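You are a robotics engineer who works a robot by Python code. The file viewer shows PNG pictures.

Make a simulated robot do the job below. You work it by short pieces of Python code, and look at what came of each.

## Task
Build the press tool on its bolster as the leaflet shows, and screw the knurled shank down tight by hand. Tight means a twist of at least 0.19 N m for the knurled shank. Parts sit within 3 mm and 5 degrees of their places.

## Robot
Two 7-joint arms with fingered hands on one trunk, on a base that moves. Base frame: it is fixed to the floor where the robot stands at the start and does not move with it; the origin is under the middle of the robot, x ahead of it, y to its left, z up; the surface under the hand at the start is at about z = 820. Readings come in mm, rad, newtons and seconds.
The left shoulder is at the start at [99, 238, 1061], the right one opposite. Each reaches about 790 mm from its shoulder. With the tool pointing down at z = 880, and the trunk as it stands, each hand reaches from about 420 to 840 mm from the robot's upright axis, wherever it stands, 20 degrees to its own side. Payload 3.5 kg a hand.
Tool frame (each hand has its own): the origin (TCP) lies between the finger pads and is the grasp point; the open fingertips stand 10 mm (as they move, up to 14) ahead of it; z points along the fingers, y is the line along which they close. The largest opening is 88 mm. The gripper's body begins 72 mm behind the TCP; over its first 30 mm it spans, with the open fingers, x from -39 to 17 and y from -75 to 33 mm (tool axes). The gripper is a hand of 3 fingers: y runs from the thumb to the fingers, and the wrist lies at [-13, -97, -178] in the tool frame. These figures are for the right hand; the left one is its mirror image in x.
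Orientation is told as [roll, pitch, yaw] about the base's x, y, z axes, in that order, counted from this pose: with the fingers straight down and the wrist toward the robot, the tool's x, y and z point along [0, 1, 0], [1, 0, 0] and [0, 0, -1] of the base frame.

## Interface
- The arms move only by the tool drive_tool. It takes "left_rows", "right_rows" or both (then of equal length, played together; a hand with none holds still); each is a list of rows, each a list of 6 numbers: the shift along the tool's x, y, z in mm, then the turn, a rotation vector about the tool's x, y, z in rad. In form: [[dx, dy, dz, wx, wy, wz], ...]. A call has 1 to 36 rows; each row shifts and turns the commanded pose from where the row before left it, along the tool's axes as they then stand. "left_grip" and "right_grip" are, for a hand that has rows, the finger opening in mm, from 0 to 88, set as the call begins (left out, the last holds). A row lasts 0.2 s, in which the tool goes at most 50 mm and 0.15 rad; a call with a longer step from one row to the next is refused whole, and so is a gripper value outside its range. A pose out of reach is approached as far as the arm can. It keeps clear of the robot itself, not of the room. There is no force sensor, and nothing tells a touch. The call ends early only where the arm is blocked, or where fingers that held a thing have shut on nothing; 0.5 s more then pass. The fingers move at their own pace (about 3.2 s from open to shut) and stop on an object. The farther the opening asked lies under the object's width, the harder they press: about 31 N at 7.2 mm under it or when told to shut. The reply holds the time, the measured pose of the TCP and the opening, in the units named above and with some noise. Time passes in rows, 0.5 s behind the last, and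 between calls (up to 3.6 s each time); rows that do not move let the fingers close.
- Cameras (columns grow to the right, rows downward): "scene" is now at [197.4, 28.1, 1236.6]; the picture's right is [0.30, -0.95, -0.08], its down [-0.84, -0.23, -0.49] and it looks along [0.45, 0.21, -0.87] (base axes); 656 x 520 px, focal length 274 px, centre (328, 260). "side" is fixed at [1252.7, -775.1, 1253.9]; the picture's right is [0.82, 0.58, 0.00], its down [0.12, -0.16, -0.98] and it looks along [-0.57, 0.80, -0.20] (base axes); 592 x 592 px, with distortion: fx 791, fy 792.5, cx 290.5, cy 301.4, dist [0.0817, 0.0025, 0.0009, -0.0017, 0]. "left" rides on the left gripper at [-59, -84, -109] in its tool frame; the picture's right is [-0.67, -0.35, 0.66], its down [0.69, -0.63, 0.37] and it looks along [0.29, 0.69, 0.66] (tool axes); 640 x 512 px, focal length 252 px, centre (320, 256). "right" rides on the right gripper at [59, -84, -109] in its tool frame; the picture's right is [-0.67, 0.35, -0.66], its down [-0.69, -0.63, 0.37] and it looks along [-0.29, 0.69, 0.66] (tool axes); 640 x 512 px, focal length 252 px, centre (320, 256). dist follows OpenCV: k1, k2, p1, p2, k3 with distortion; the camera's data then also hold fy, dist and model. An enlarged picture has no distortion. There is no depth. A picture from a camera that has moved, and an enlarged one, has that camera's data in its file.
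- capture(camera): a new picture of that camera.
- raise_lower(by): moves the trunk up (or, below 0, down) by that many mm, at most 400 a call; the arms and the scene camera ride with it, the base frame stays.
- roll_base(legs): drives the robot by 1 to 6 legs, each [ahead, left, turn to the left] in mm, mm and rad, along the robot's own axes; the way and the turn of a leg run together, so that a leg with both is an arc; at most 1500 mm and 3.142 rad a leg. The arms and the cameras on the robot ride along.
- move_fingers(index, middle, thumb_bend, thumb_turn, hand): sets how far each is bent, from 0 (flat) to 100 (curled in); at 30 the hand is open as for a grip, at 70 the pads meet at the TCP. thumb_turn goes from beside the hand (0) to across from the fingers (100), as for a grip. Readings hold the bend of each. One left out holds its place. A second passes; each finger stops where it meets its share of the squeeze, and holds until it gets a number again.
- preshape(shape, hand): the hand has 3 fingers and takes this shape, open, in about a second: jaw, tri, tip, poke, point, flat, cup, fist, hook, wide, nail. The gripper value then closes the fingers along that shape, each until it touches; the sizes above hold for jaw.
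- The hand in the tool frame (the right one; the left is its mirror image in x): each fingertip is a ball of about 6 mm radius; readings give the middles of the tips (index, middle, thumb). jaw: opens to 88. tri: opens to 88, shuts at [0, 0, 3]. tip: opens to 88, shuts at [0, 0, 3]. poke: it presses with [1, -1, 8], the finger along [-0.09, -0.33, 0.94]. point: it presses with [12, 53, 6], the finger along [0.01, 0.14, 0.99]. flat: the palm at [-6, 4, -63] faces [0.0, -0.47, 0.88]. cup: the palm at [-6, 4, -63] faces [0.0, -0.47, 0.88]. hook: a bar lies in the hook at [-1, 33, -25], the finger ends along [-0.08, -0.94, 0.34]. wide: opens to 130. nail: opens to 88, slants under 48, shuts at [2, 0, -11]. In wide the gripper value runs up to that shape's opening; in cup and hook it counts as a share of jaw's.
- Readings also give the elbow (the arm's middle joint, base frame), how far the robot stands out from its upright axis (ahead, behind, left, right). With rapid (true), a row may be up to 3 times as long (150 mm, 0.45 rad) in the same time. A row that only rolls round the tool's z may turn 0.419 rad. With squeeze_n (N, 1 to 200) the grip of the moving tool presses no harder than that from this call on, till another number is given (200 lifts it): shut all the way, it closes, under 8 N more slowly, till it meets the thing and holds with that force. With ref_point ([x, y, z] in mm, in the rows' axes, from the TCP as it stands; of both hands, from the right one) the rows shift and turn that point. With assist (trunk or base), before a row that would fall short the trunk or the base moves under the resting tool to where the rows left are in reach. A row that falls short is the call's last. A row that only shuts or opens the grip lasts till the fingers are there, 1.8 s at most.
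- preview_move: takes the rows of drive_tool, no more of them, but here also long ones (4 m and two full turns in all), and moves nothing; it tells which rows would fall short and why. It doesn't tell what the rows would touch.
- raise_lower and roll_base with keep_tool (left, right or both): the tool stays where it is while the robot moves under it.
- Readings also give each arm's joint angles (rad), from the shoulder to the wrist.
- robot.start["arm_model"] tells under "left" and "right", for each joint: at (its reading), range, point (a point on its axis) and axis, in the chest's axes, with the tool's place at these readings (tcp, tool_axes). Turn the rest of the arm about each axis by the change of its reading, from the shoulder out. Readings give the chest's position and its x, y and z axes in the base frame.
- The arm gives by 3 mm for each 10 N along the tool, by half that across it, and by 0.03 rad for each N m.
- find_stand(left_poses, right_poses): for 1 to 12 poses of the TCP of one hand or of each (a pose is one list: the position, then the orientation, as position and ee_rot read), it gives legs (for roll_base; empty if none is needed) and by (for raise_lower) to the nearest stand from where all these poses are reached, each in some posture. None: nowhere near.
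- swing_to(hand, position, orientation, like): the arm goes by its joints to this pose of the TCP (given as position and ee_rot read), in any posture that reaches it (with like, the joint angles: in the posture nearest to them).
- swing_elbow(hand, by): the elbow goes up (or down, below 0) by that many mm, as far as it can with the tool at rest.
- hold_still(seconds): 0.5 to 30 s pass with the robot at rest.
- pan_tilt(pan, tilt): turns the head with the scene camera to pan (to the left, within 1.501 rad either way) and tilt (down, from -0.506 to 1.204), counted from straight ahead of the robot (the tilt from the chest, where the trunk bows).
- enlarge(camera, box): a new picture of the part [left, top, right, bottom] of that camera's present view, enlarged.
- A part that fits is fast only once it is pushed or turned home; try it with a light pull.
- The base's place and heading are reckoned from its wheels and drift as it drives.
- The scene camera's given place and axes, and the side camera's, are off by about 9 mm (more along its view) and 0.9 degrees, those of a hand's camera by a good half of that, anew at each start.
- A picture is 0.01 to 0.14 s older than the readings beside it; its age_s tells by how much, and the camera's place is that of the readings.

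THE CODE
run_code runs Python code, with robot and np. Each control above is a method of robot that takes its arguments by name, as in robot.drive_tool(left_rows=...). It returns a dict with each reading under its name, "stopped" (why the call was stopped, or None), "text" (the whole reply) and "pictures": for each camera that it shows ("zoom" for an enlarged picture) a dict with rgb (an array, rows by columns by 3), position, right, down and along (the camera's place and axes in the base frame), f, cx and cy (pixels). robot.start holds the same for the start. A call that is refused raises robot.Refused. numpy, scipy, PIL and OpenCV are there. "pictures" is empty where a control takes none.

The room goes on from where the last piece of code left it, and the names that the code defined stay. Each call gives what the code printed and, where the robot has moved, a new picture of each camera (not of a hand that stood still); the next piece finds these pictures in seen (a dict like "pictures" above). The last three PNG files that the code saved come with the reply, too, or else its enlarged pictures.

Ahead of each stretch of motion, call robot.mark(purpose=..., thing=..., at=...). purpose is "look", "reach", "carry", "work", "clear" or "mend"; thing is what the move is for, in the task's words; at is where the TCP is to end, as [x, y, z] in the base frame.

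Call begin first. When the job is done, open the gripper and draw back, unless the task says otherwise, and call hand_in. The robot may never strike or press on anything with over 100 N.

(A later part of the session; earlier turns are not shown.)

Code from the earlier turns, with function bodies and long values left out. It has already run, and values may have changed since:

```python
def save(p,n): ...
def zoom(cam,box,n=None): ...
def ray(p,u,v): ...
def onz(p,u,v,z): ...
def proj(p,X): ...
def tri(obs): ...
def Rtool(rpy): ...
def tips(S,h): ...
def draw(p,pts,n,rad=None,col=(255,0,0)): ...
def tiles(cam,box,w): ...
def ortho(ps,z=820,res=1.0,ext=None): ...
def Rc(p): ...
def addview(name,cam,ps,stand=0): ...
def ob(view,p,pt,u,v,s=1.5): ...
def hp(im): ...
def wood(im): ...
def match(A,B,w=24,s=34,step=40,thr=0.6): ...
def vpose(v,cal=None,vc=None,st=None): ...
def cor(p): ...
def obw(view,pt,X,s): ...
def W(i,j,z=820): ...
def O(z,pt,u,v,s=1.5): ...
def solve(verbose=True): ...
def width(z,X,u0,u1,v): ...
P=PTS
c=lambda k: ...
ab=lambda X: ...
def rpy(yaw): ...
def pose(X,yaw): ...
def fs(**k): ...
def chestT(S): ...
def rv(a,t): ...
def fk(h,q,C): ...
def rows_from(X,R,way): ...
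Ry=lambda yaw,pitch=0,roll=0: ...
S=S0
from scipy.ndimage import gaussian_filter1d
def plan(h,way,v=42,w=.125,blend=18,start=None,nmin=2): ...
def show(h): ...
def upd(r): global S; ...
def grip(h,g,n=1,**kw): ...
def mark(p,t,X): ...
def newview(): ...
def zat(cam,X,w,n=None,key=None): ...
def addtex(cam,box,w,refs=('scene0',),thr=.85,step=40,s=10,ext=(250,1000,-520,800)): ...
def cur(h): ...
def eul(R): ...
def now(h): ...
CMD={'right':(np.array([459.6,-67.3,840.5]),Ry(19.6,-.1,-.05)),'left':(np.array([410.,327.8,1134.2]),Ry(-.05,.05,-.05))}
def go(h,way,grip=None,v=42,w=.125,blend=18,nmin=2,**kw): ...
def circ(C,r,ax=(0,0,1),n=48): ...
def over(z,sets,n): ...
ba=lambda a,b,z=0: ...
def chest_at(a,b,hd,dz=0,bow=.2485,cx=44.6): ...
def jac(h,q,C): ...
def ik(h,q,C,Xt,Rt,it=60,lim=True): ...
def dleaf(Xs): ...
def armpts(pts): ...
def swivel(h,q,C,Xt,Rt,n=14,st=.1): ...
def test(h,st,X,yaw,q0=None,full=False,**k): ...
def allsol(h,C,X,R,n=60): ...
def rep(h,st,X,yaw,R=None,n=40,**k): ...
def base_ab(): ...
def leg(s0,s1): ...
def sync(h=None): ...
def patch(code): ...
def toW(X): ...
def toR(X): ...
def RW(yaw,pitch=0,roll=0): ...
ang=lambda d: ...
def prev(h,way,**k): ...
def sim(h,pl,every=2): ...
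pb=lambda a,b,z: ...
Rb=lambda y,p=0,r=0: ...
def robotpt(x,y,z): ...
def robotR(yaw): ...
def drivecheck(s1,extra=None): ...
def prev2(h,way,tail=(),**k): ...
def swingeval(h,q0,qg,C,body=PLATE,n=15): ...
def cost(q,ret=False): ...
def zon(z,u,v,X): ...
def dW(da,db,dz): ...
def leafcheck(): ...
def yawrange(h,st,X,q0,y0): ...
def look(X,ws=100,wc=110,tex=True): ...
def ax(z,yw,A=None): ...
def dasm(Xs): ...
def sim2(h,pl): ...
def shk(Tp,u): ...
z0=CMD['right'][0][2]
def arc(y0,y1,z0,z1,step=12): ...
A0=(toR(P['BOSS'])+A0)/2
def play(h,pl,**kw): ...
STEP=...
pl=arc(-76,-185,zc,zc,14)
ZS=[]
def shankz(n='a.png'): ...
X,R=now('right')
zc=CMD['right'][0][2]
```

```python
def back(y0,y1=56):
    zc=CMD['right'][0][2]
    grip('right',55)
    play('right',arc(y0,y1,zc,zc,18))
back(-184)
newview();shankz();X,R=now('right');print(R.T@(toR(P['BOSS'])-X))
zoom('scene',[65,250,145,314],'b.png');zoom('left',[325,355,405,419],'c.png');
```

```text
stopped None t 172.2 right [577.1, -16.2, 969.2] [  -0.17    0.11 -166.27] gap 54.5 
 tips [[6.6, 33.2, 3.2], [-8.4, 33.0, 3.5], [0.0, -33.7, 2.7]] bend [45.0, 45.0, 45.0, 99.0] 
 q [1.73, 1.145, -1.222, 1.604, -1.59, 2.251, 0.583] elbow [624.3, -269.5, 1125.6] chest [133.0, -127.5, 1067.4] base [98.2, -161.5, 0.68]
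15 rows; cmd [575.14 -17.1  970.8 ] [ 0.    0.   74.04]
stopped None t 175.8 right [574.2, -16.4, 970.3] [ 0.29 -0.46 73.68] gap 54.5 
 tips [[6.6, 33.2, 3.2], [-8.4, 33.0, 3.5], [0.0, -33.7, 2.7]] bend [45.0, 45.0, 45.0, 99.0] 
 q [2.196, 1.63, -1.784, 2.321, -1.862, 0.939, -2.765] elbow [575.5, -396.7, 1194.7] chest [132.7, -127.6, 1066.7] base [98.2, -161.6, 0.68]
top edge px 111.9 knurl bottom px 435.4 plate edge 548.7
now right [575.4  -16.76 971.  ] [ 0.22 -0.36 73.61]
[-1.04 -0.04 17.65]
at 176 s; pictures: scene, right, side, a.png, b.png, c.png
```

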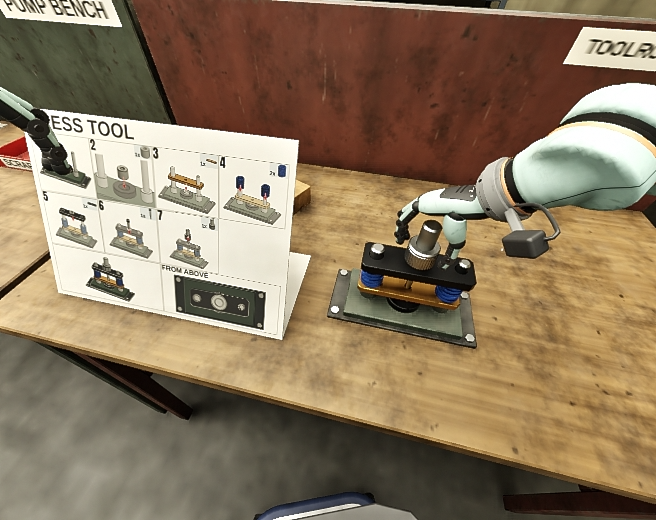

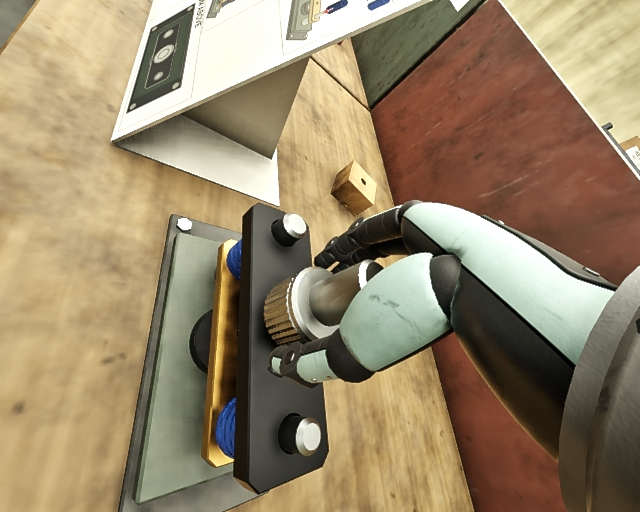

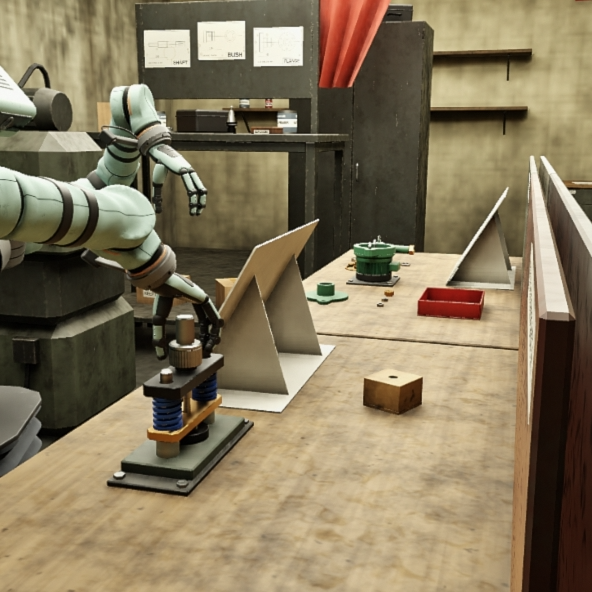

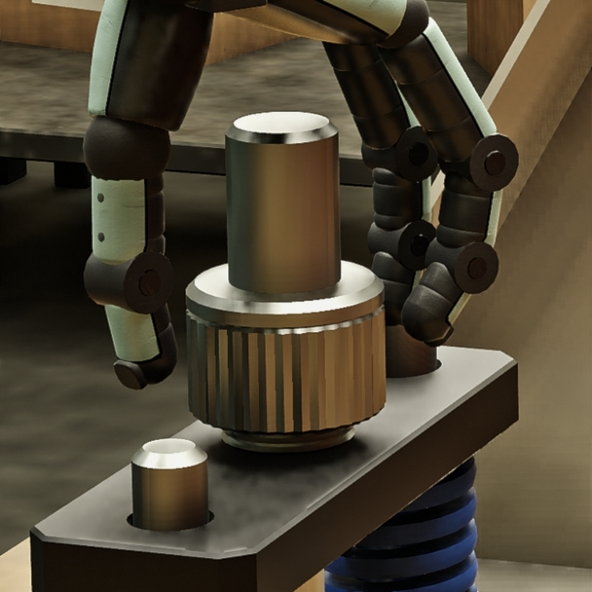

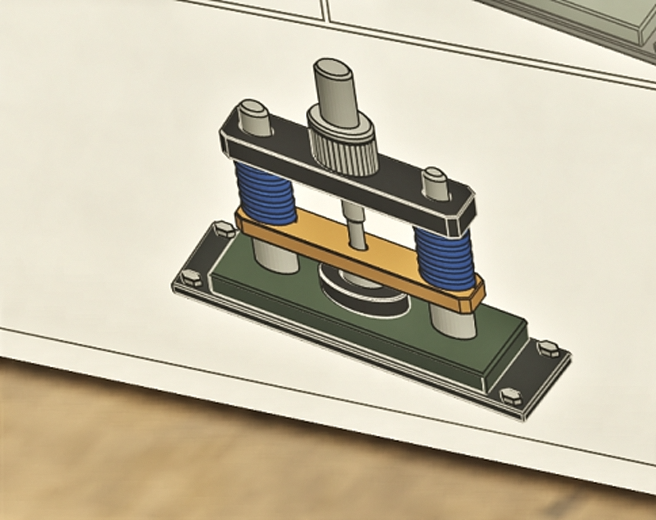

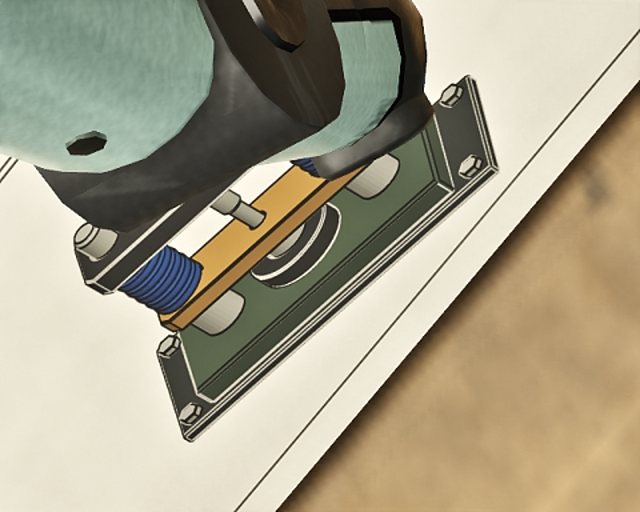

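```python
print(S['text'])
zc=CMD['right'][0][2]
pl=arc(56,-184,zc,zc-1.33,STEP)
print(len(pl))
r=robot.preview_move(right_rows=rows_from(*CMD['right'],pl))
print(r['text'])
```

```text
time_s: 175.8
left_position: [303.9, 271.5, 1119.5]
left_ee_rot: [-0.003, -0.004, 0.121]
left_finger_gap: 62.6
left_shape: jaw
left_bend: [41.0, 41.0, 42.0, 99.0]
left_fingertips: [[-4.8, 38.2, 2.4], [8.5, 38.2, 3.1], [0.1, -39.6, 1.7]]
left_joint angles: [1.527, 1.429, -0.384, 2.126, 2.41, -1.962, 1.246]
left_elbow: [-2.8, 386.8, 1134.6]
right_position: [574.2, -16.4, 970.3]
right_ee_rot: [0.005, -0.008, 1.286]
right_finger_gap: 54.5
right_shape: jaw
right_bend: [45.0, 45.0, 45.0, 99.0]
right_fingertips: [[6.6, 33.2, 3.2], [-8.4, 33.0, 3.5], [0.0, -33.7, 2.7]]
right_joint angles: [2.196, 1.63, -1.784, 2.321, -1.862, 0.939, -2.765]
right_elbow: [575.5, -396.7, 1194.7]
right joints allow a turn about the tool's z of: [5.934, 0.0]
trunk travel left (down, up): [-150.0, 305.0]
robot x, y, heading: [98.2, -161.6, 0.68]
stands out: [518.0, 262.0, 557.0, 561.0]
chest position: [132.7, -127.6, 1066.7]
chest axes: [[0.7529, 0.611, -0.2445], [-0.6301, 0.7765, -0.0001], [0.1898, 0.1541, 0.9696]]
head pan, tilt: [-0.15, 0.621]
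19
every row is in reach
right fingertips at the last pose, as now bent (base frame): [[546.0, -30.0, 965.0], [542.0, -15.0, 964.0], [610.0, -8.0, 965.0]]
at 176 s; pictures: scene, side
```

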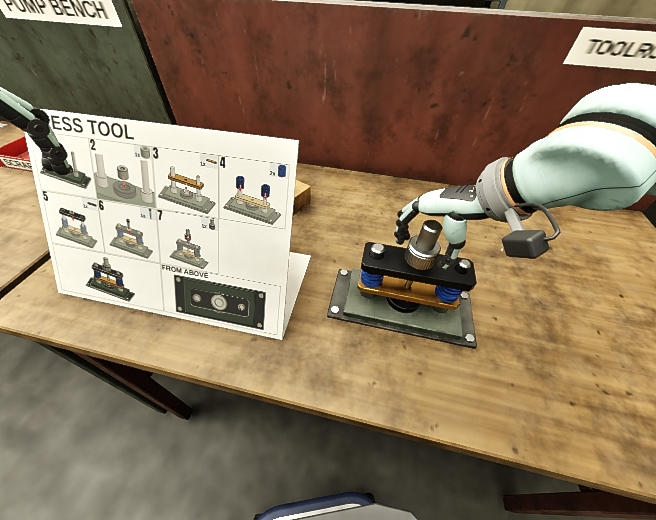

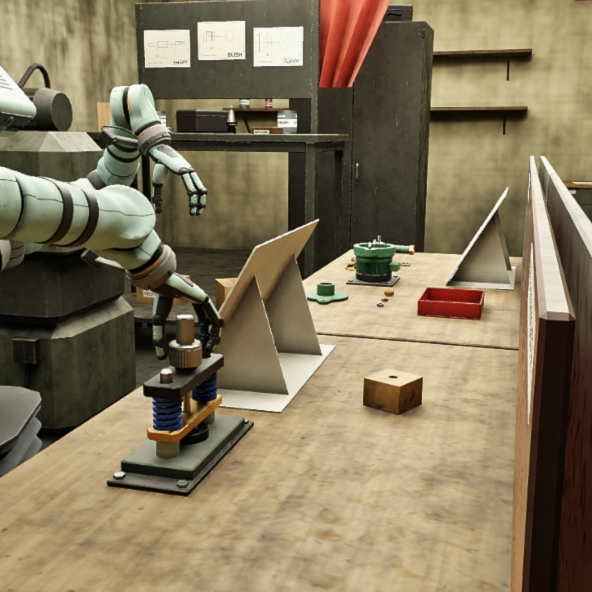

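```python
mark('work','knurled shank',ax(969.5,-184)[0])
shankz('b.png')
grip('right',36)
zc=CMD['right'][0][2]
play('right',arc(56,-184,zc,zc-1.33,STEP))
print(S['stopped'])
shankz()
```

```text
top edge px 111.9 knurl bottom px 435.4 plate edge 548.7
stopped None t 177.3 right [574.1, -16.0, 970.2] [ 0.4  -0.23 73.57] gap 34.7 
 tips [[4.3, 24.0, 3.5], [-9.9, 24.5, 4.2], [-0.2, -26.3, 3.2]] bend [54.0, 53.0, 54.0, 100.0] 
 q [2.196, 1.628, -1.784, 2.321, -1.862, 0.939, -2.765] elbow [575.5, -396.7, 1194.7] chest [132.7, -127.3, 1066.7] base [98.2, -161.6, 0.68]
19 rows; cmd [576.97 -17.74 969.47] [   0.      0.   -165.96]
stopped None t 181.6 right [576.4, -17.4, 967.7] [  -0.06   -0.17 -166.33] gap 36.9 
 tips [[6.1, 23.5, 2.8], [-9.1, 23.8, 3.7], [-0.1, -26.6, 2.5]] bend [54.0, 53.0, 52.0, 100.0] 
 q [1.744, 1.148, -1.244, 1.604, -1.573, 2.239, 0.581] elbow [624.9, -268.3, 1123.1] chest [134.0, -128.5, 1066.8] base [98.1, -161.6, 0.68]
None
top edge px 117.5 knurl bottom px 436.5 plate edge 548.9
at 182 s; pictures: scene, right, side, b.png, a.png
```

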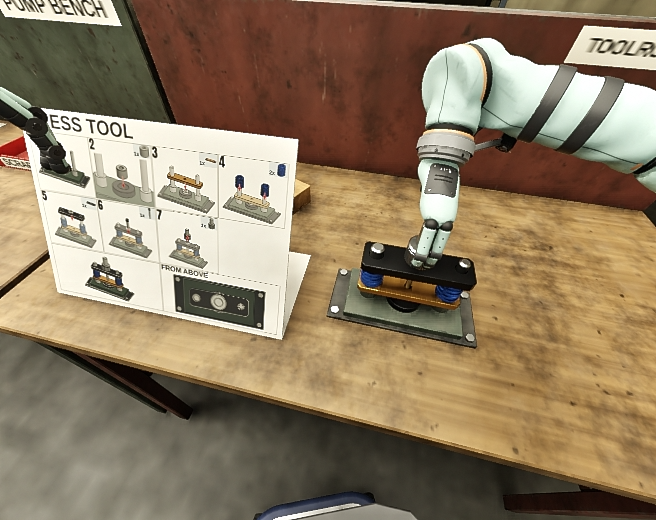

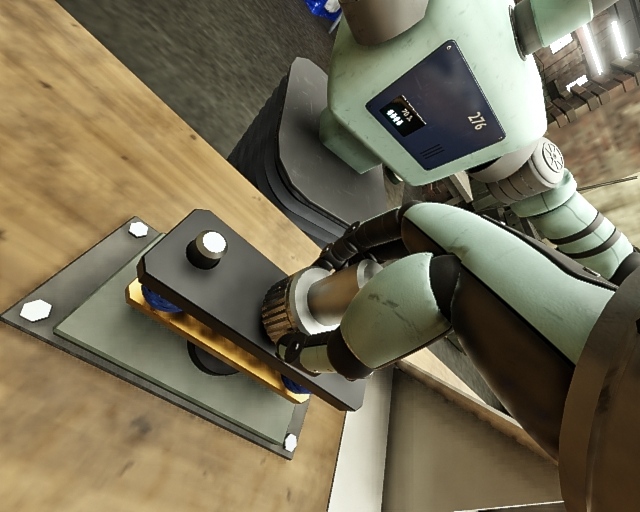

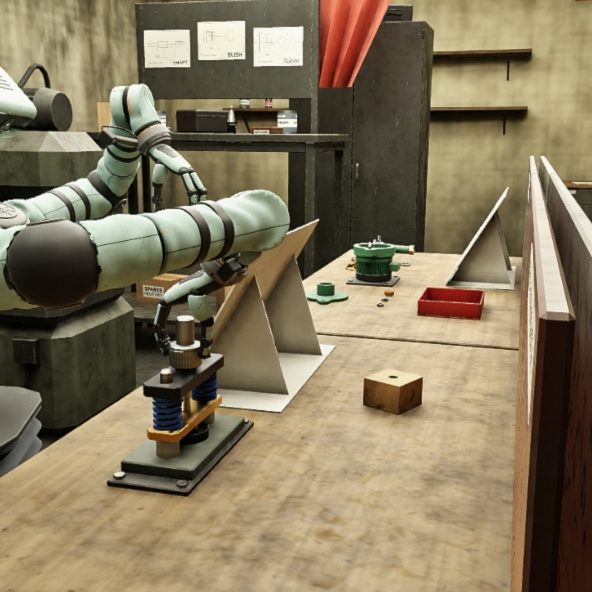

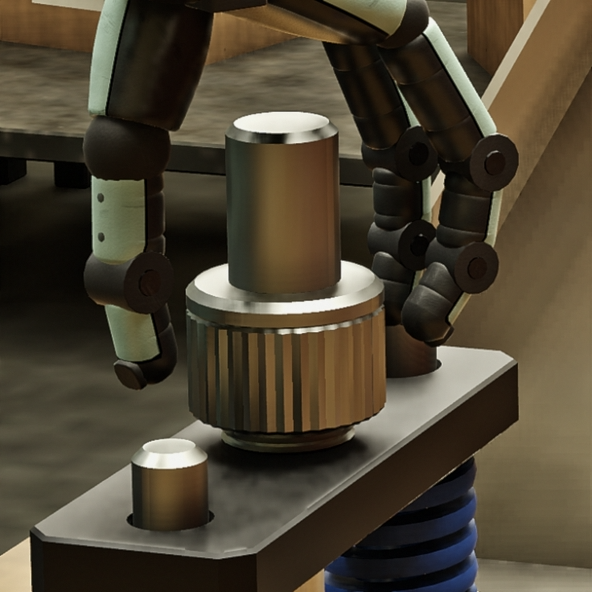

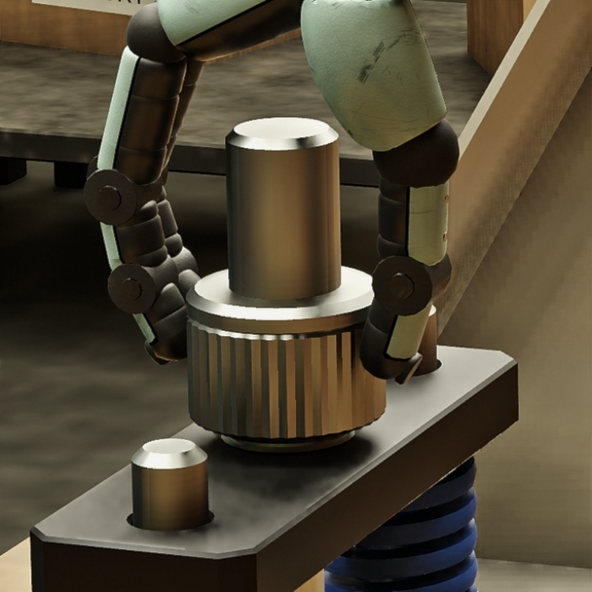

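```python
back(-184)
zc=CMD['right'][0][2]
pl=arc(56,-184,zc,zc-1.33,STEP)
r=robot.preview_move(right_rows=rows_from(*CMD['right'],pl))
print(r['text'])
ok=S['stopped'] is None and 'every row is in reach' in r['text'] and np.linalg.norm(np.array(S['right_position'])-CMD['right'][0])<3 and abs(np.degrees(S['right_ee_rot'][2])-74)<3
print(ok)
if ok:
    shankz('b.png')
    grip('right',36)
    play('right',pl)
shankz()
```

```text
stopped None t 182.9 right [577.0, -15.1, 969.7] [  -0.17   -0.23 -166.16] gap 56.6 
 tips [[4.6, 34.3, 2.6], [-9.1, 33.7, 2.6], [-0.2, -33.0, 3.2]] bend [45.0, 45.0, 45.0, 99.0] 
 q [1.745, 1.147, -1.246, 1.599, -1.573, 2.241, 0.574] elbow [623.1, -264.5, 1125.8] chest [134.2, -129.5, 1066.1] base [98.2, -161.5, 0.68]
15 rows; cmd [575.14 -17.1  969.47] [ 0.    0.   74.04]
stopped None t 186.4 right [574.4, -15.3, 968.6] [ 0.17 -0.17 73.91] gap 56.8 
 tips [[4.6, 34.3, 2.6], [-9.1, 33.7, 2.6], [0.5, -35.0, 2.8]] bend [45.0, 45.0, 44.0, 99.0] 
 q [2.173, 1.628, -1.759, 2.32, -1.868, 0.946, -2.77] elbow [576.3, -397.1, 1192.2] chest [133.0, -128.8, 1066.2] base [98.2, -161.6, 0.68]
every row is in reach
right fingertips at the last pose, as now bent (base frame): [[545.0, -29.0, 964.0], [541.0, -15.0, 964.0], [610.0, -7.0, 963.0]]
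True
top edge px 117.5 knurl bottom px 436.3 plate edge 548.8
stopped None t 187.9 right [574.5, -15.1, 968.1] [ 0.17 -0.17 73.8 ] gap 35.7 
 tips [[5.4, 23.0, 3.1], [-10.1, 24.1, 3.2], [-0.1, -27.4, 3.0]] bend [54.0, 53.0, 55.0, 100.0] 
 q [2.173, 1.627, -1.761, 2.32, -1.868, 0.946, -2.766] elbow [576.3, -397.1, 1192.2] chest [133.1, -128.7, 1066.2] base [98.2, -161.6, 0.68]
19 rows; cmd [576.97 -17.74 968.14] [   0.      0.   -165.96]
stopped None t 192.2 right [576.6, -17.2, 967.1] [   0.52   -0.06 -166.16] gap 37.1 
 tips [[4.9, 23.7, 4.2], [-8.2, 25.7, 2.5], [-0.1, -27.4, 3.0]] bend [53.0, 53.0, 52.0, 100.0] 
 q [1.721, 1.136, -1.215, 1.6, -1.609, 2.269, 0.581] elbow [625.4, -265.3, 1122.5] chest [133.8, -128.8, 1066.2] base [98.2, -161.5, 0.68]
top edge px 123.2 knurl bottom px 432.9 plate edge 548.9
at 192 s; pictures: scene, side, b.png, a.png
```

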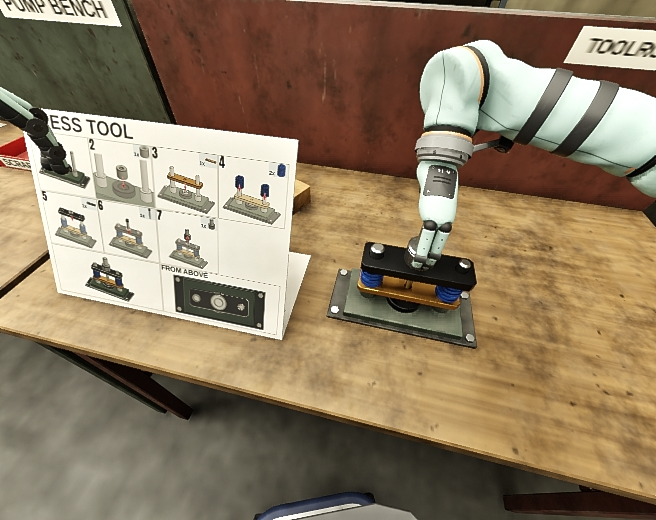

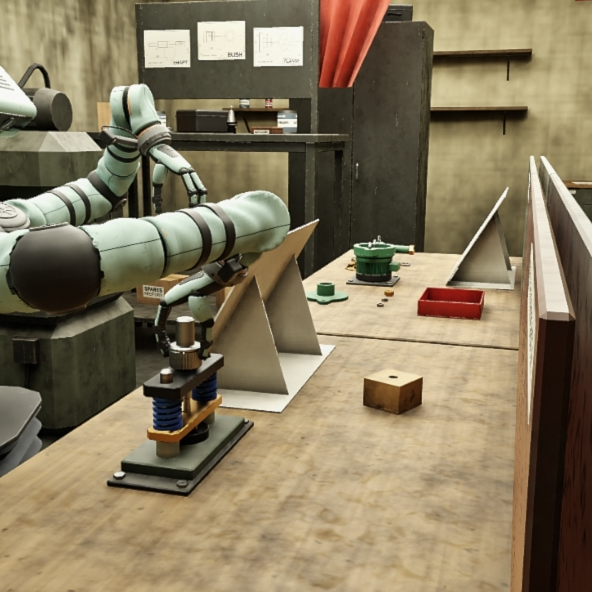

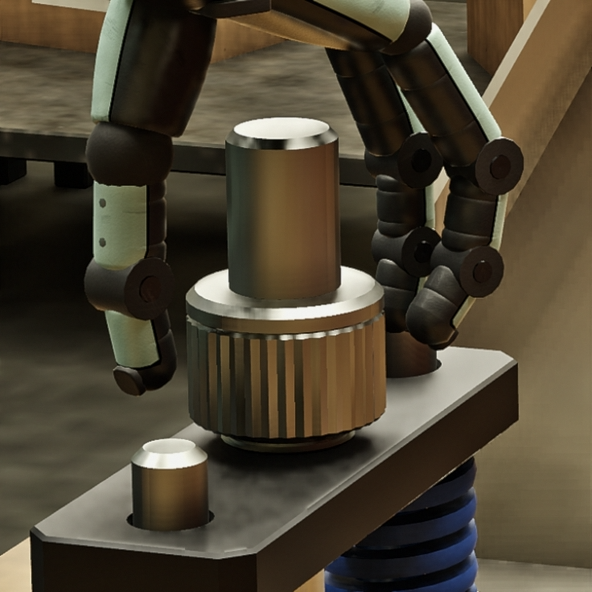

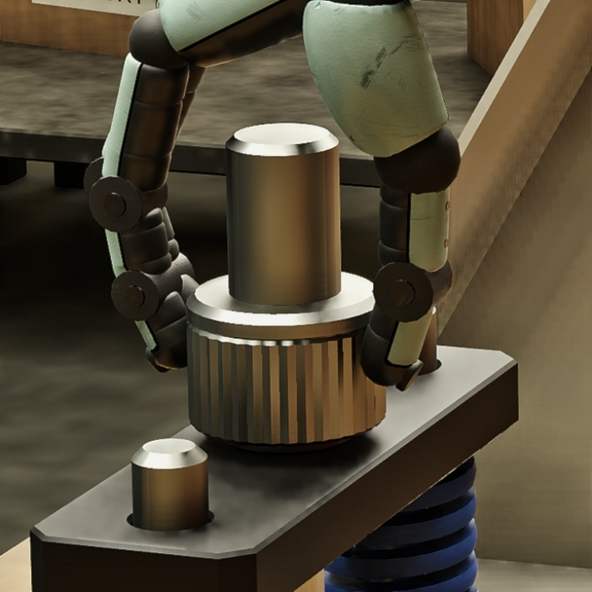

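```python
def topz(n='a.png',k=3):
    vs=[]
    for i in range(k):
        p=zoom('side',[138,296,236,394],n);g=p['rgb'].astype(np.float32).mean(-1)
        pr=gaussian_filter1d(g[95:170,274:288].mean(1),.8);d=np.diff(pr);j=int(d.argmax());j=min(max(j,1),len(d)-2)
        vs.append(95+j+1+.5*(d[j-1]-d[j+1])/(d[j-1]-2*d[j]+d[j+1]))
    ZS.append(g)
    print('top',np.round(vs,2));return float(np.mean(vs))
def stroke():
    global YW
    zc=CMD['right'][0][2]
    pl=arc(56,-184,zc,zc-1.33,STEP)
    r=robot.preview_move(right_rows=rows_from(*CMD['right'],pl))
    ok=S['stopped'] is None and 'every row is in reach' in r['text'] and np.linalg.norm(np.array(S['right_position'])-CMD['right'][0])<3 and abs(np.degrees(S['right_ee_rot'][2])-74)<3
    if not ok: print('NOT OK',r['text']);return False
    t0=topz('b.png')
    grip('right',36);YW=56
    for y1 in (-64,-184):
        zc=CMD['right'][0][2]
        play('right',arc(YW,y1,zc,zc-.667,STEP));YW=y1
        t1=topz();print('descent px',t1-t0)
        if S['stopped'] or t1-t0<2.3: return False
        t0=t1
    return True
mark('work','knurled shank',ax(966.8,-184)[0])
back(-184)
print(stroke())
```

```text
stopped None t 193.7 right [576.3, -15.5, 967.9] [   0.06    0.   -166.1 ] gap 56.7 
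 tips [[4.5, 33.0, 2.8], [-9.7, 33.4, 2.4], [-0.1, -34.7, 4.0]] bend [45.0, 45.0, 43.0, 99.0] 
 q [1.721, 1.136, -1.213, 1.599, -1.606, 2.264, 0.576] elbow [625.4, -265.3, 1122.5] chest [133.7, -128.5, 1067.3] base [98.2, -161.5, 0.68]
15 rows; cmd [575.14 -17.1  968.14] [ 0.    0.   74.04]
stopped None t 197.2 right [573.9, -14.3, 967.2] [-0.17 -0.46 74.14] gap 56.3 
 tips [[4.1, 33.7, 2.6], [-9.7, 33.4, 2.4], [-0.1, -34.7, 4.0]] bend [45.0, 45.0, 43.0, 99.0] 
 q [2.164, 1.627, -1.754, 2.323, -1.876, 0.942, -2.766] elbow [574.7, -398.0, 1192.0] chest [133.4, -129.0, 1067.2] base [98.2, -161.6, 0.68]
NOT OK every row is in reach
right fingertips at the last pose, as now bent (base frame): [[544.0, -28.0, 962.0], [541.0, -15.0, 962.0], [610.0, -7.0, 962.0]]
False
at 197 s; pictures: scene, right, side
```

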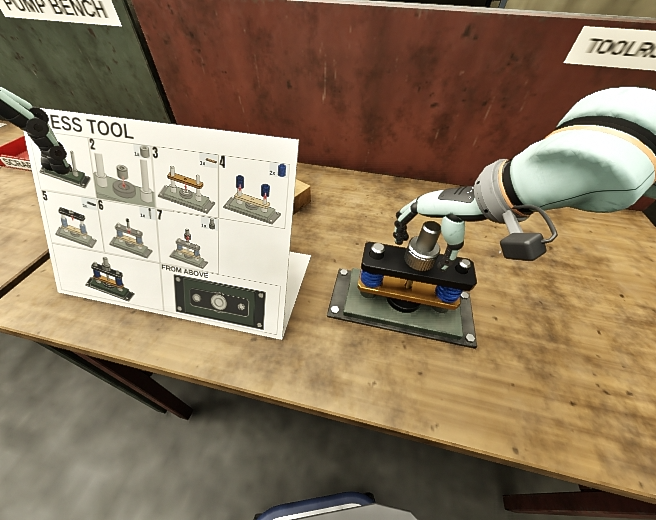

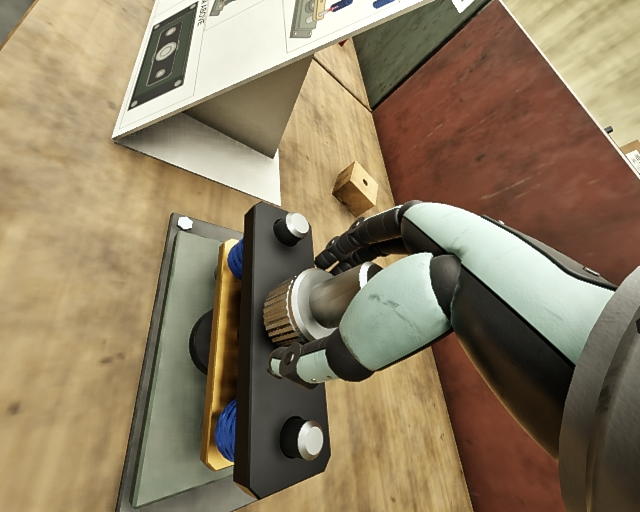

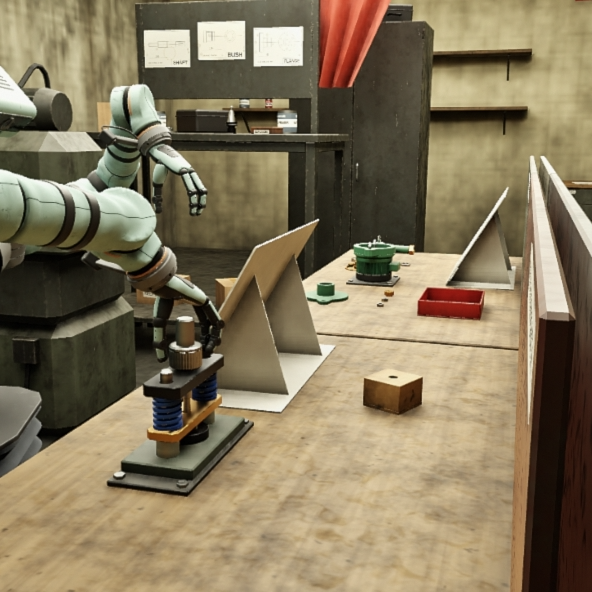

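```python
OFF0=np.array([-.7,.5,-.4])
def stroke(z=None):
    global YW
    Xc,Rc=CMD['right'];zc=Xc[2] if z is None else z
    Xm=np.mean([robot.capture(camera='right')['right_position'] for i in range(3)],0) if 'right_position' in robot.capture(camera='right') else np.array(S['right_position'])
    print('measured-cmd',Xm-Xc)
    if np.linalg.norm(Xm-Xc)>5 or abs(np.degrees(S['right_ee_rot'][2])-74)>3 or S['stopped']: print('NOT OK');return False
    CMD['right']=(Xm-OFF0,Rc)
    r=robot.preview_move(right_rows=rows_from(*CMD['right'],[ax(zc,56)]+arc(56,-184,zc,zc-1.33,STEP)))
    if 'every row is in reach' not in r['text']: print('NOT OK',r['text']);return False
    t0=topz('b.png',1)
    play('right',[ax(zc,56)]*4,right_grip=36);YW=56
    for y1 in (-64,-184):
        zc=CMD['right'][0][2]
        play('right',arc(YW,y1,zc,zc-.667,STEP));YW=y1
        t1=topz(k=1);print('descent px',t1-t0)
        if S['stopped'] or t1-t0<2.3: return False
        t0=t1
    return True
print(stroke())
```

```text
measured-cmd [-1.24  2.8  -0.94]
top [123.19]
4 rows; cmd [575.14 -17.1  968.14] [ 0.    0.   74.04]
stopped None t 198.4 right [572.8, -17.1, 965.9] [ 0.17 -0.4  74.03] gap 37.7 
 tips [[5.4, 24.9, 3.1], [-9.6, 25.8, 2.5], [-0.3, -23.3, 2.2]] bend [53.0, 52.0, 55.0, 100.0] 
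 q [2.162, 1.635, -1.756, 2.328, -1.876, 0.942, -2.766] elbow [574.9, -402.6, 1191.6] chest [132.9, -128.5, 1067.1] base [98.2, -161.6, 0.68]
10 rows; cmd [576.61 -15.84 967.47] [  0.     0.   -45.96]
stopped None t 200.9 right [577.3, -14.5, 966.3] [  0.06  -0.06 -46.47] gap 37.8 
 tips [[5.8, 24.7, 2.6], [-8.7, 26.3, 4.2], [-0.1, -24.8, 2.2]] bend [52.0, 52.0, 53.0, 100.0] 
 q [2.299, 1.007, -1.826, 2.007, -2.176, 2.286, -1.175] elbow [580.3, -216.5, 1237.1] chest [134.2, -128.0, 1066.3] base [98.2, -161.6, 0.68]
top [130.46]
descent px 7.264991760253906
10 rows; cmd [576.97 -17.74 966.81] [   0.      0.   -165.96]
stopped None t 203.3 right [577.2, -17.2, 965.5] [   0.      0.06 -166.22] gap 37.4 
 tips [[4.7, 25.3, 3.6], [-9.5, 24.6, 3.0], [-0.1, -25.9, 3.0]] bend [53.0, 52.0, 53.0, 100.0] 
 q [1.688, 1.136, -1.176, 1.604, -1.63, 2.276, 0.578] elbow [626.9, -267.0, 1116.3] chest [134.0, -127.5, 1068.1] base [98.1, -161.6, 0.68]
top [129.05]
descent px -1.412506103515625
False
at 203 s; pictures: scene, right, side, b.png, a.png
```

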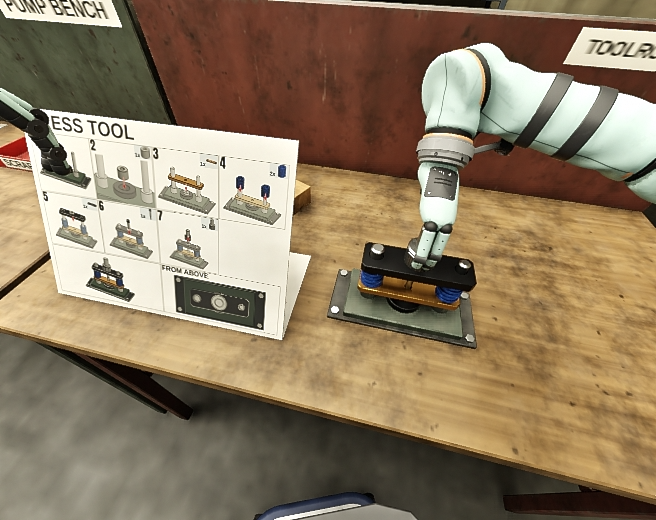

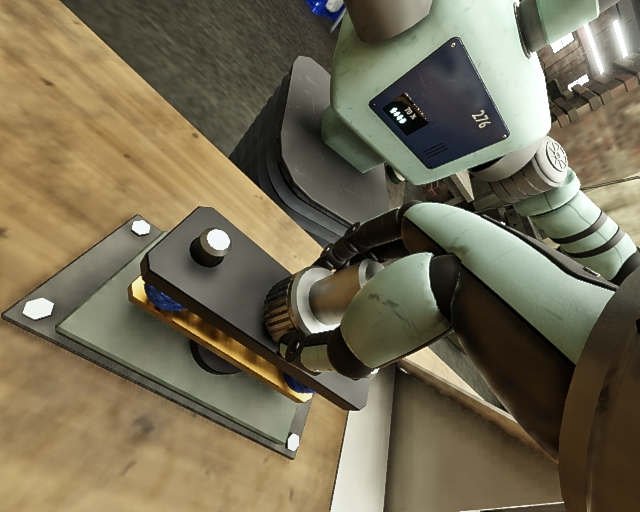

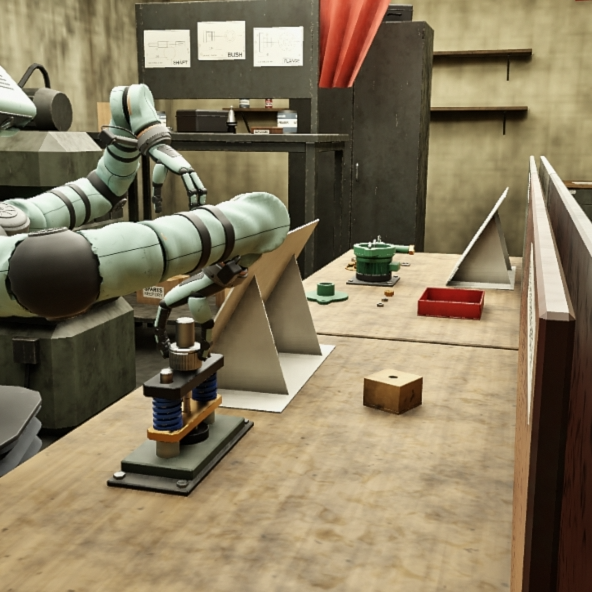

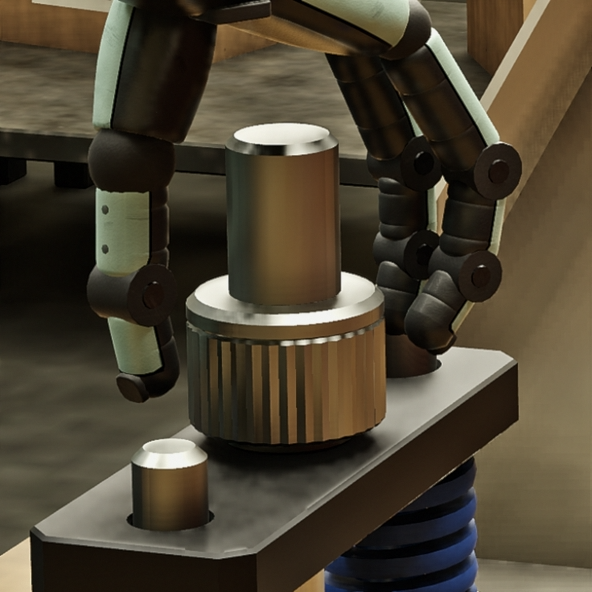

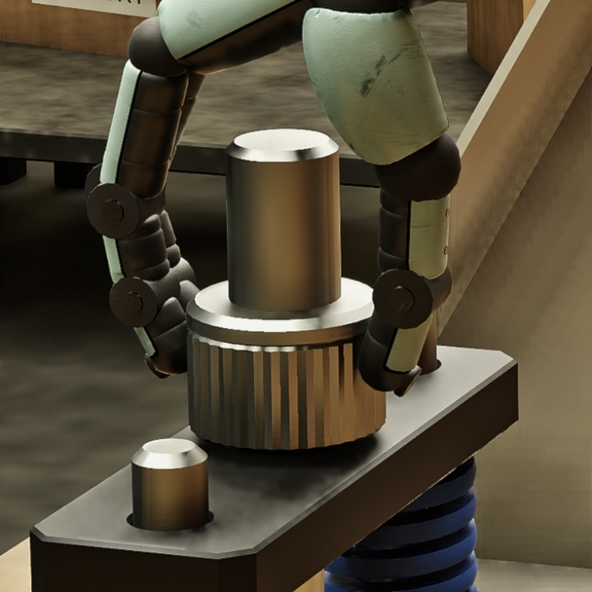

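```python
from PIL import Image
Image.fromarray(np.clip(np.hstack([ZS[-3],ZS[-2],ZS[-1]])*1.4,0,255).astype(np.uint8)).save('c.png')
```

```text
at 203 s; pictures: c.png
```

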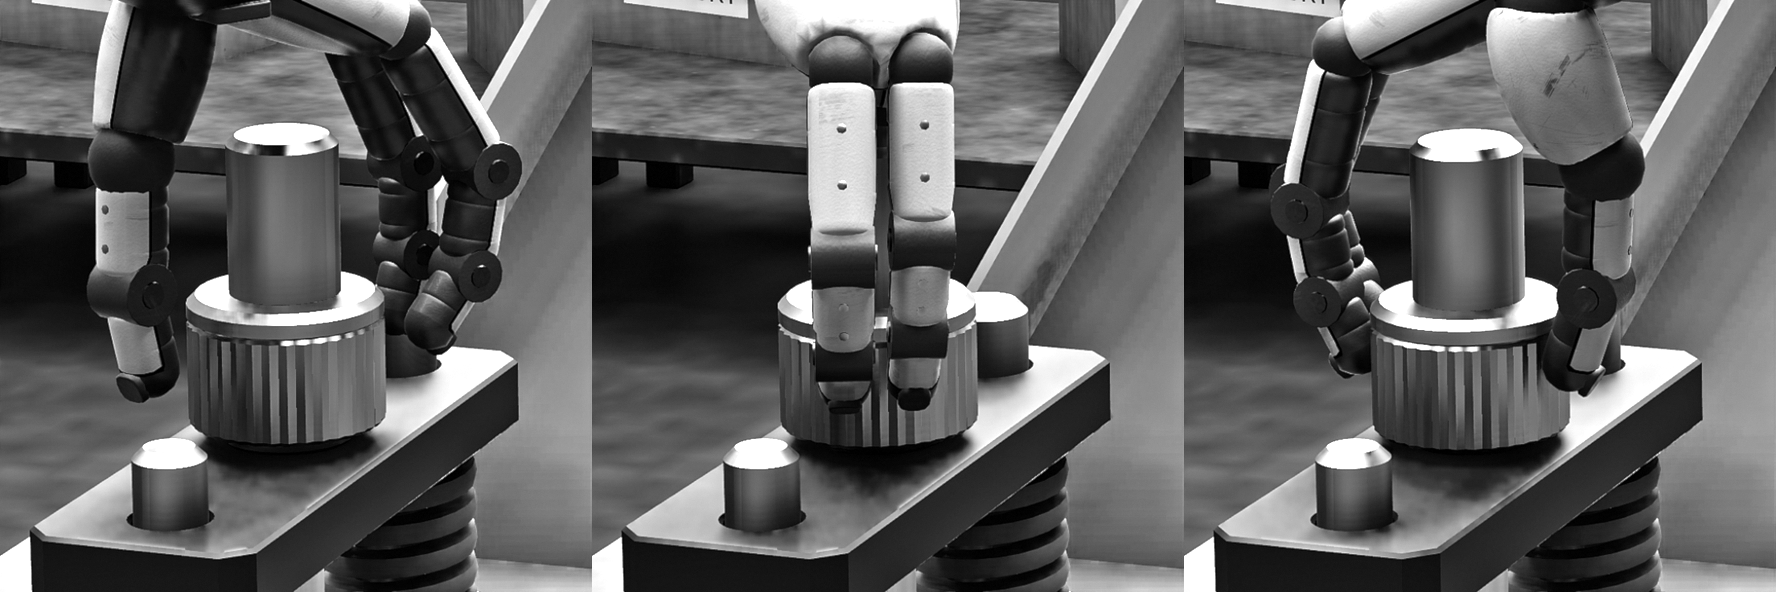

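```python
def shoulder(g):
    vs=[]
    for u in range(196,212):
        pr=gaussian_filter1d(g[265:325,u],.8);hi=pr.max();lo=np.median(pr[:8]);th=lo+.35*(hi-lo);j=int(np.argmax(pr>th))
        vs.append(265+j-1+(th-pr[j-1])/(pr[j]-pr[j-1]))
    return float(np.mean(vs))
for g in ZS[-7:]:print(round(shoulder(g),2))
```

```text
271.4
275.46
276.9
281.79
282.64
285.44
287.31
at 203 s; pictures: none, as the robot has not moved
```

```python
def stroke():
    global YW
    Xc,Rc=CMD['right'];zc=Xc[2];Xm=np.array(S['right_position'])
    print('measured-cmd',Xm-Xc)
    if np.linalg.norm(Xm-Xc)>5 or abs(np.degrees(S['right_ee_rot'][2])-74)>3 or S['stopped']: print('NOT OK');return False
    CMD['right']=(Xc+.5*(Xm-OFF0-Xc),Rc)
    r=robot.preview_move(right_rows=rows_from(*CMD['right'],[ax(zc,56)]+arc(56,-184,zc,zc-1.33,STEP)))
    if 'every row is in reach' not in r['text']: print('NOT OK',r['text']);return False
    t0=topz('b.png',1);s0=shoulder(ZS[-1])
    play('right',[ax(zc,56)]*4,right_grip=36);YW=56
    play('right',arc(56,-64,zc,zc-.667,STEP));YW=-64
    topz('c.png',1);d=shoulder(ZS[-1])-s0;print('half descent px',d)
    if S['stopped'] or d<2.1: return False
    play('right',arc(-64,-184,zc-.667,zc-1.33,STEP));YW=-184
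    d=topz('a.png',1)-t0;print('descent px',d)
    return d>5.3
mark('work','knurled shank',ax(965.5,-184)[0])
back(-184)
print(stroke())
```

```text
stopped None t 204.5 right [578.5, -17.5, 964.6] [   0.     -0.06 -166.16] gap 54.5 
 tips [[5.7, 32.7, 4.1], [-10.2, 33.4, 2.9], [0.9, -33.4, 2.6]] bend [45.0, 45.0, 46.0, 100.0] 
 q [1.689, 1.136, -1.178, 1.604, -1.63, 2.276, 0.576] elbow [626.9, -267.0, 1116.3] chest [134.1, -127.0, 1067.9] base [98.2, -161.6, 0.68]
15 rows; cmd [575.14 -17.1  966.81] [ 0.    0.   74.04]
stopped None t 207.8 right [575.3, -16.7, 966.4] [ 0.06 -0.46 73.97] gap 54.7 
 tips [[6.0, 32.8, 3.2], [-10.2, 33.4, 2.9], [0.9, -33.4, 2.6]] bend [45.0, 45.0, 45.0, 100.0] 
 q [2.145, 1.634, -1.74, 2.325, -1.876, 0.944, -2.772] elbow [576.9, -400.5, 1191.1] chest [133.8, -127.6, 1068.2] base [98.2, -161.6, 0.68]
measured-cmd [ 0.16  0.4  -0.41]
top [129.03]
4 rows; cmd [575.14 -17.1  966.81] [ 0.    0.   74.04]
stopped None t 209.9 right [575.6, -16.3, 964.1] [-0.06  0.06 73.68] gap 39.1 
 tips [[5.8, 24.9, 3.0], [-9.6, 25.2, 2.7], [-0.2, -25.3, 2.5]] bend [53.0, 52.0, 51.0, 100.0] 
 q [2.145, 1.628, -1.74, 2.325, -1.883, 0.953, -2.766] elbow [577.7, -400.6, 1194.7] chest [133.9, -127.1, 1068.2] base [98.2, -161.5, 0.68]
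10 rows; cmd [576.61 -15.84 966.14] [  0.     0.   -45.96]
stopped None t 212.4 right [576.2, -14.7, 964.4] [ -0.06   0.17 -46.24] gap 38.0 
 tips [[5.8, 24.9, 3.0], [-9.6, 25.2, 2.7], [0.0, -26.1, 2.7]] bend [52.0, 52.0, 53.0, 100.0] 
 q [2.3, 1.007, -1.831, 2.007, -2.166, 2.269, -1.169] elbow [579.1, -218.8, 1239.3] chest [133.8, -128.5, 1067.5] base [98.2, -161.6, 0.68]
top [96.63]
half descent px 2.8994140625
10 rows; cmd [576.97 -17.74 965.48] [   0.      0.   -165.96]
stopped None t 214.9 right [577.9, -18.7, 964.1] [  -0.23   -0.17 -166.5 ] gap 37.4 
 tips [[5.0, 24.2, 4.0], [-10.3, 24.6, 3.0], [-0.1, -25.8, 1.6]] bend [53.0, 53.0, 53.0, 100.0] 
 q [1.684, 1.14, -1.164, 1.609, -1.628, 2.276, 0.585] elbow [627.0, -268.3, 1110.6] chest [134.7, -127.8, 1065.0] base [98.2, -161.6, 0.68]
top [134.96]
descent px 5.9251251220703125
True
at 215 s; pictures: scene, side, b.png, c.png, a.png
```

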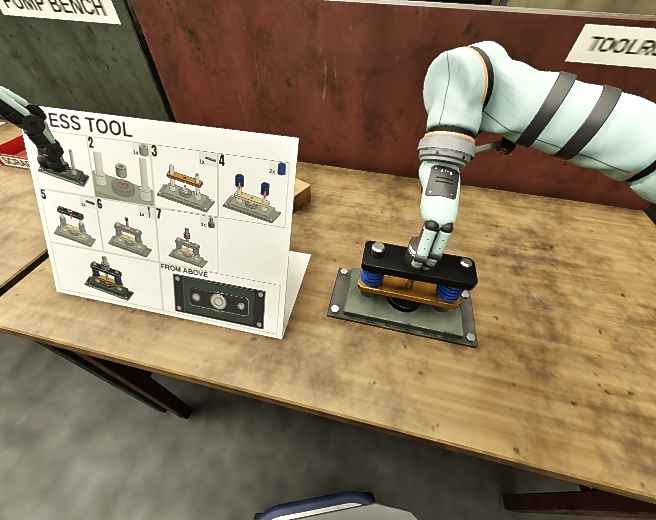

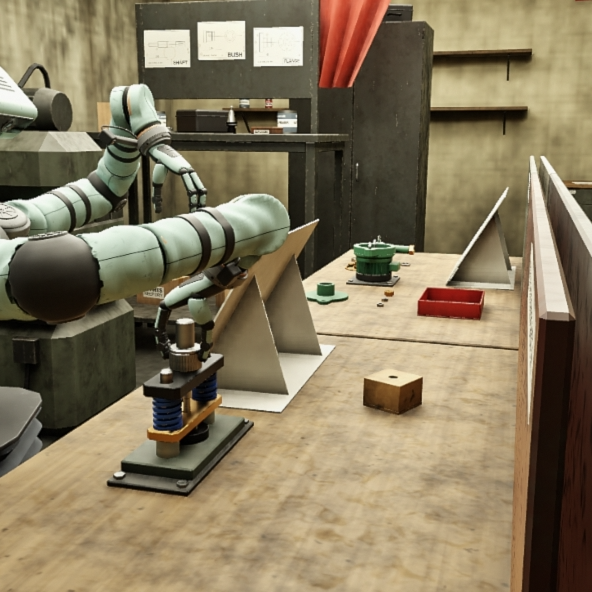

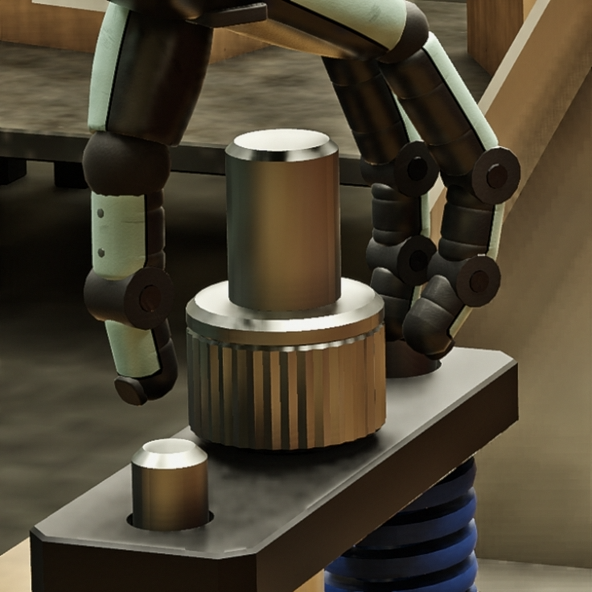

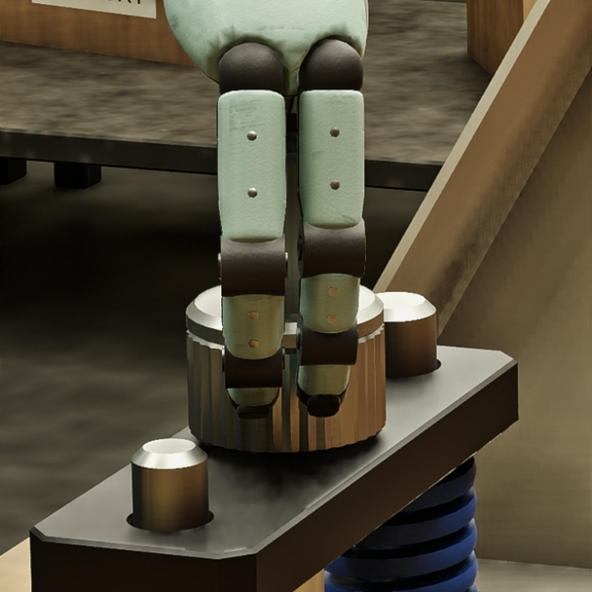

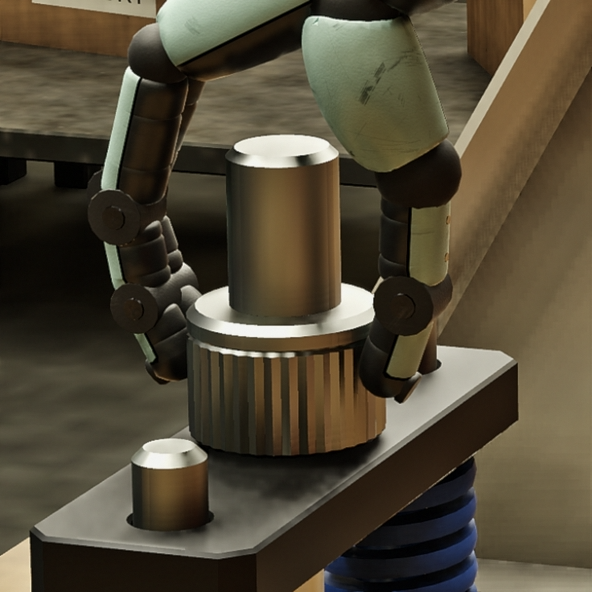

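```python
mark('work','knurled shank',ax(964.2,-184)[0])
back(-184)
print(stroke())
```

```text
stopped None t 216.1 right [578.1, -18.2, 963.7] [  -0.23   -0.29 -166.44] gap 54.4 
 tips [[5.0, 34.3, 3.3], [-10.3, 33.7, 3.2], [-0.5, -33.1, 1.7]] bend [45.0, 46.0, 46.0, 100.0] 
 q [1.684, 1.14, -1.164, 1.609, -1.628, 2.276, 0.583] elbow [627.0, -268.3, 1110.6] chest [134.9, -127.4, 1065.0] base [98.2, -161.6, 0.68]
15 rows; cmd [575.14 -17.1  965.48] [ 0.    0.   74.04]
stopped None t 219.4 right [575.3, -17.3, 962.6] [ 0.11 -0.4  73.85] gap 55.0 
 tips [[5.0, 34.3, 3.3], [-10.3, 33.7, 3.2], [-0.5, -33.1, 1.7]] bend [44.0, 46.0, 45.0, 100.0] 
 q [2.14, 1.635, -1.735, 2.325, -1.878, 0.944, -2.77] elbow [574.4, -398.1, 1190.4] chest [134.0, -128.2, 1065.8] base [98.2, -161.6, 0.68]
measured-cmd [ 0.16 -0.2  -2.88]
top [134.95]
4 rows; cmd [575.14 -17.1  965.48] [ 0.    0.   74.04]
stopped None t 220.7 right [575.1, -17.0, 962.8] [ 0.46 -0.17 73.68] gap 36.8 
 tips [[5.3, 24.1, 3.5], [-10.1, 25.4, 2.5], [-0.1, -24.9, 2.2]] bend [53.0, 53.0, 55.0, 100.0] 
 q [2.14, 1.634, -1.735, 2.325, -1.876, 0.948, -2.766] elbow [576.2, -400.3, 1188.0] chest [134.0, -128.1, 1065.7] base [98.2, -161.6, 0.68]
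10 rows; cmd [576.61 -15.84 964.81] [  0.     0.   -45.96]
stopped None t 223.2 right [577.9, -15.5, 964.7] [  0.23   0.23 -46.58] gap 37.6 
 tips [[5.2, 24.6, 3.5], [-8.8, 25.1, 2.6], [0.2, -26.2, 3.1]] bend [53.0, 53.0, 53.0, 100.0] 
 q [2.288, 1.009, -1.824, 2.007, -2.178, 2.276, -1.164] elbow [582.4, -215.6, 1236.1] chest [133.2, -128.4, 1067.5] base [98.2, -161.6, 0.68]
top [97.41]
half descent px 2.8668212890625
10 rows; cmd [576.97 -17.74 964.15] [   0.      0.   -165.96]
stopped None t 225.6 right [577.9, -19.8, 963.4] [   0.06   -0.06 -166.44] gap 37.8 
 tips [[6.2, 24.5, 3.9], [-9.1, 24.6, 3.4], [-1.1, -26.8, 2.8]] bend [53.0, 52.0, 52.0, 100.0] 
 q [1.74, 1.155, -1.255, 1.611, -1.566, 2.222, 0.586] elbow [625.1, -268.4, 1124.9] chest [134.3, -127.3, 1067.7] base [98.1, -161.6, 0.68]
top [140.17]
descent px 5.2171783447265625
False
at 226 s; pictures: scene, side, b.png, c.png, a.png
```

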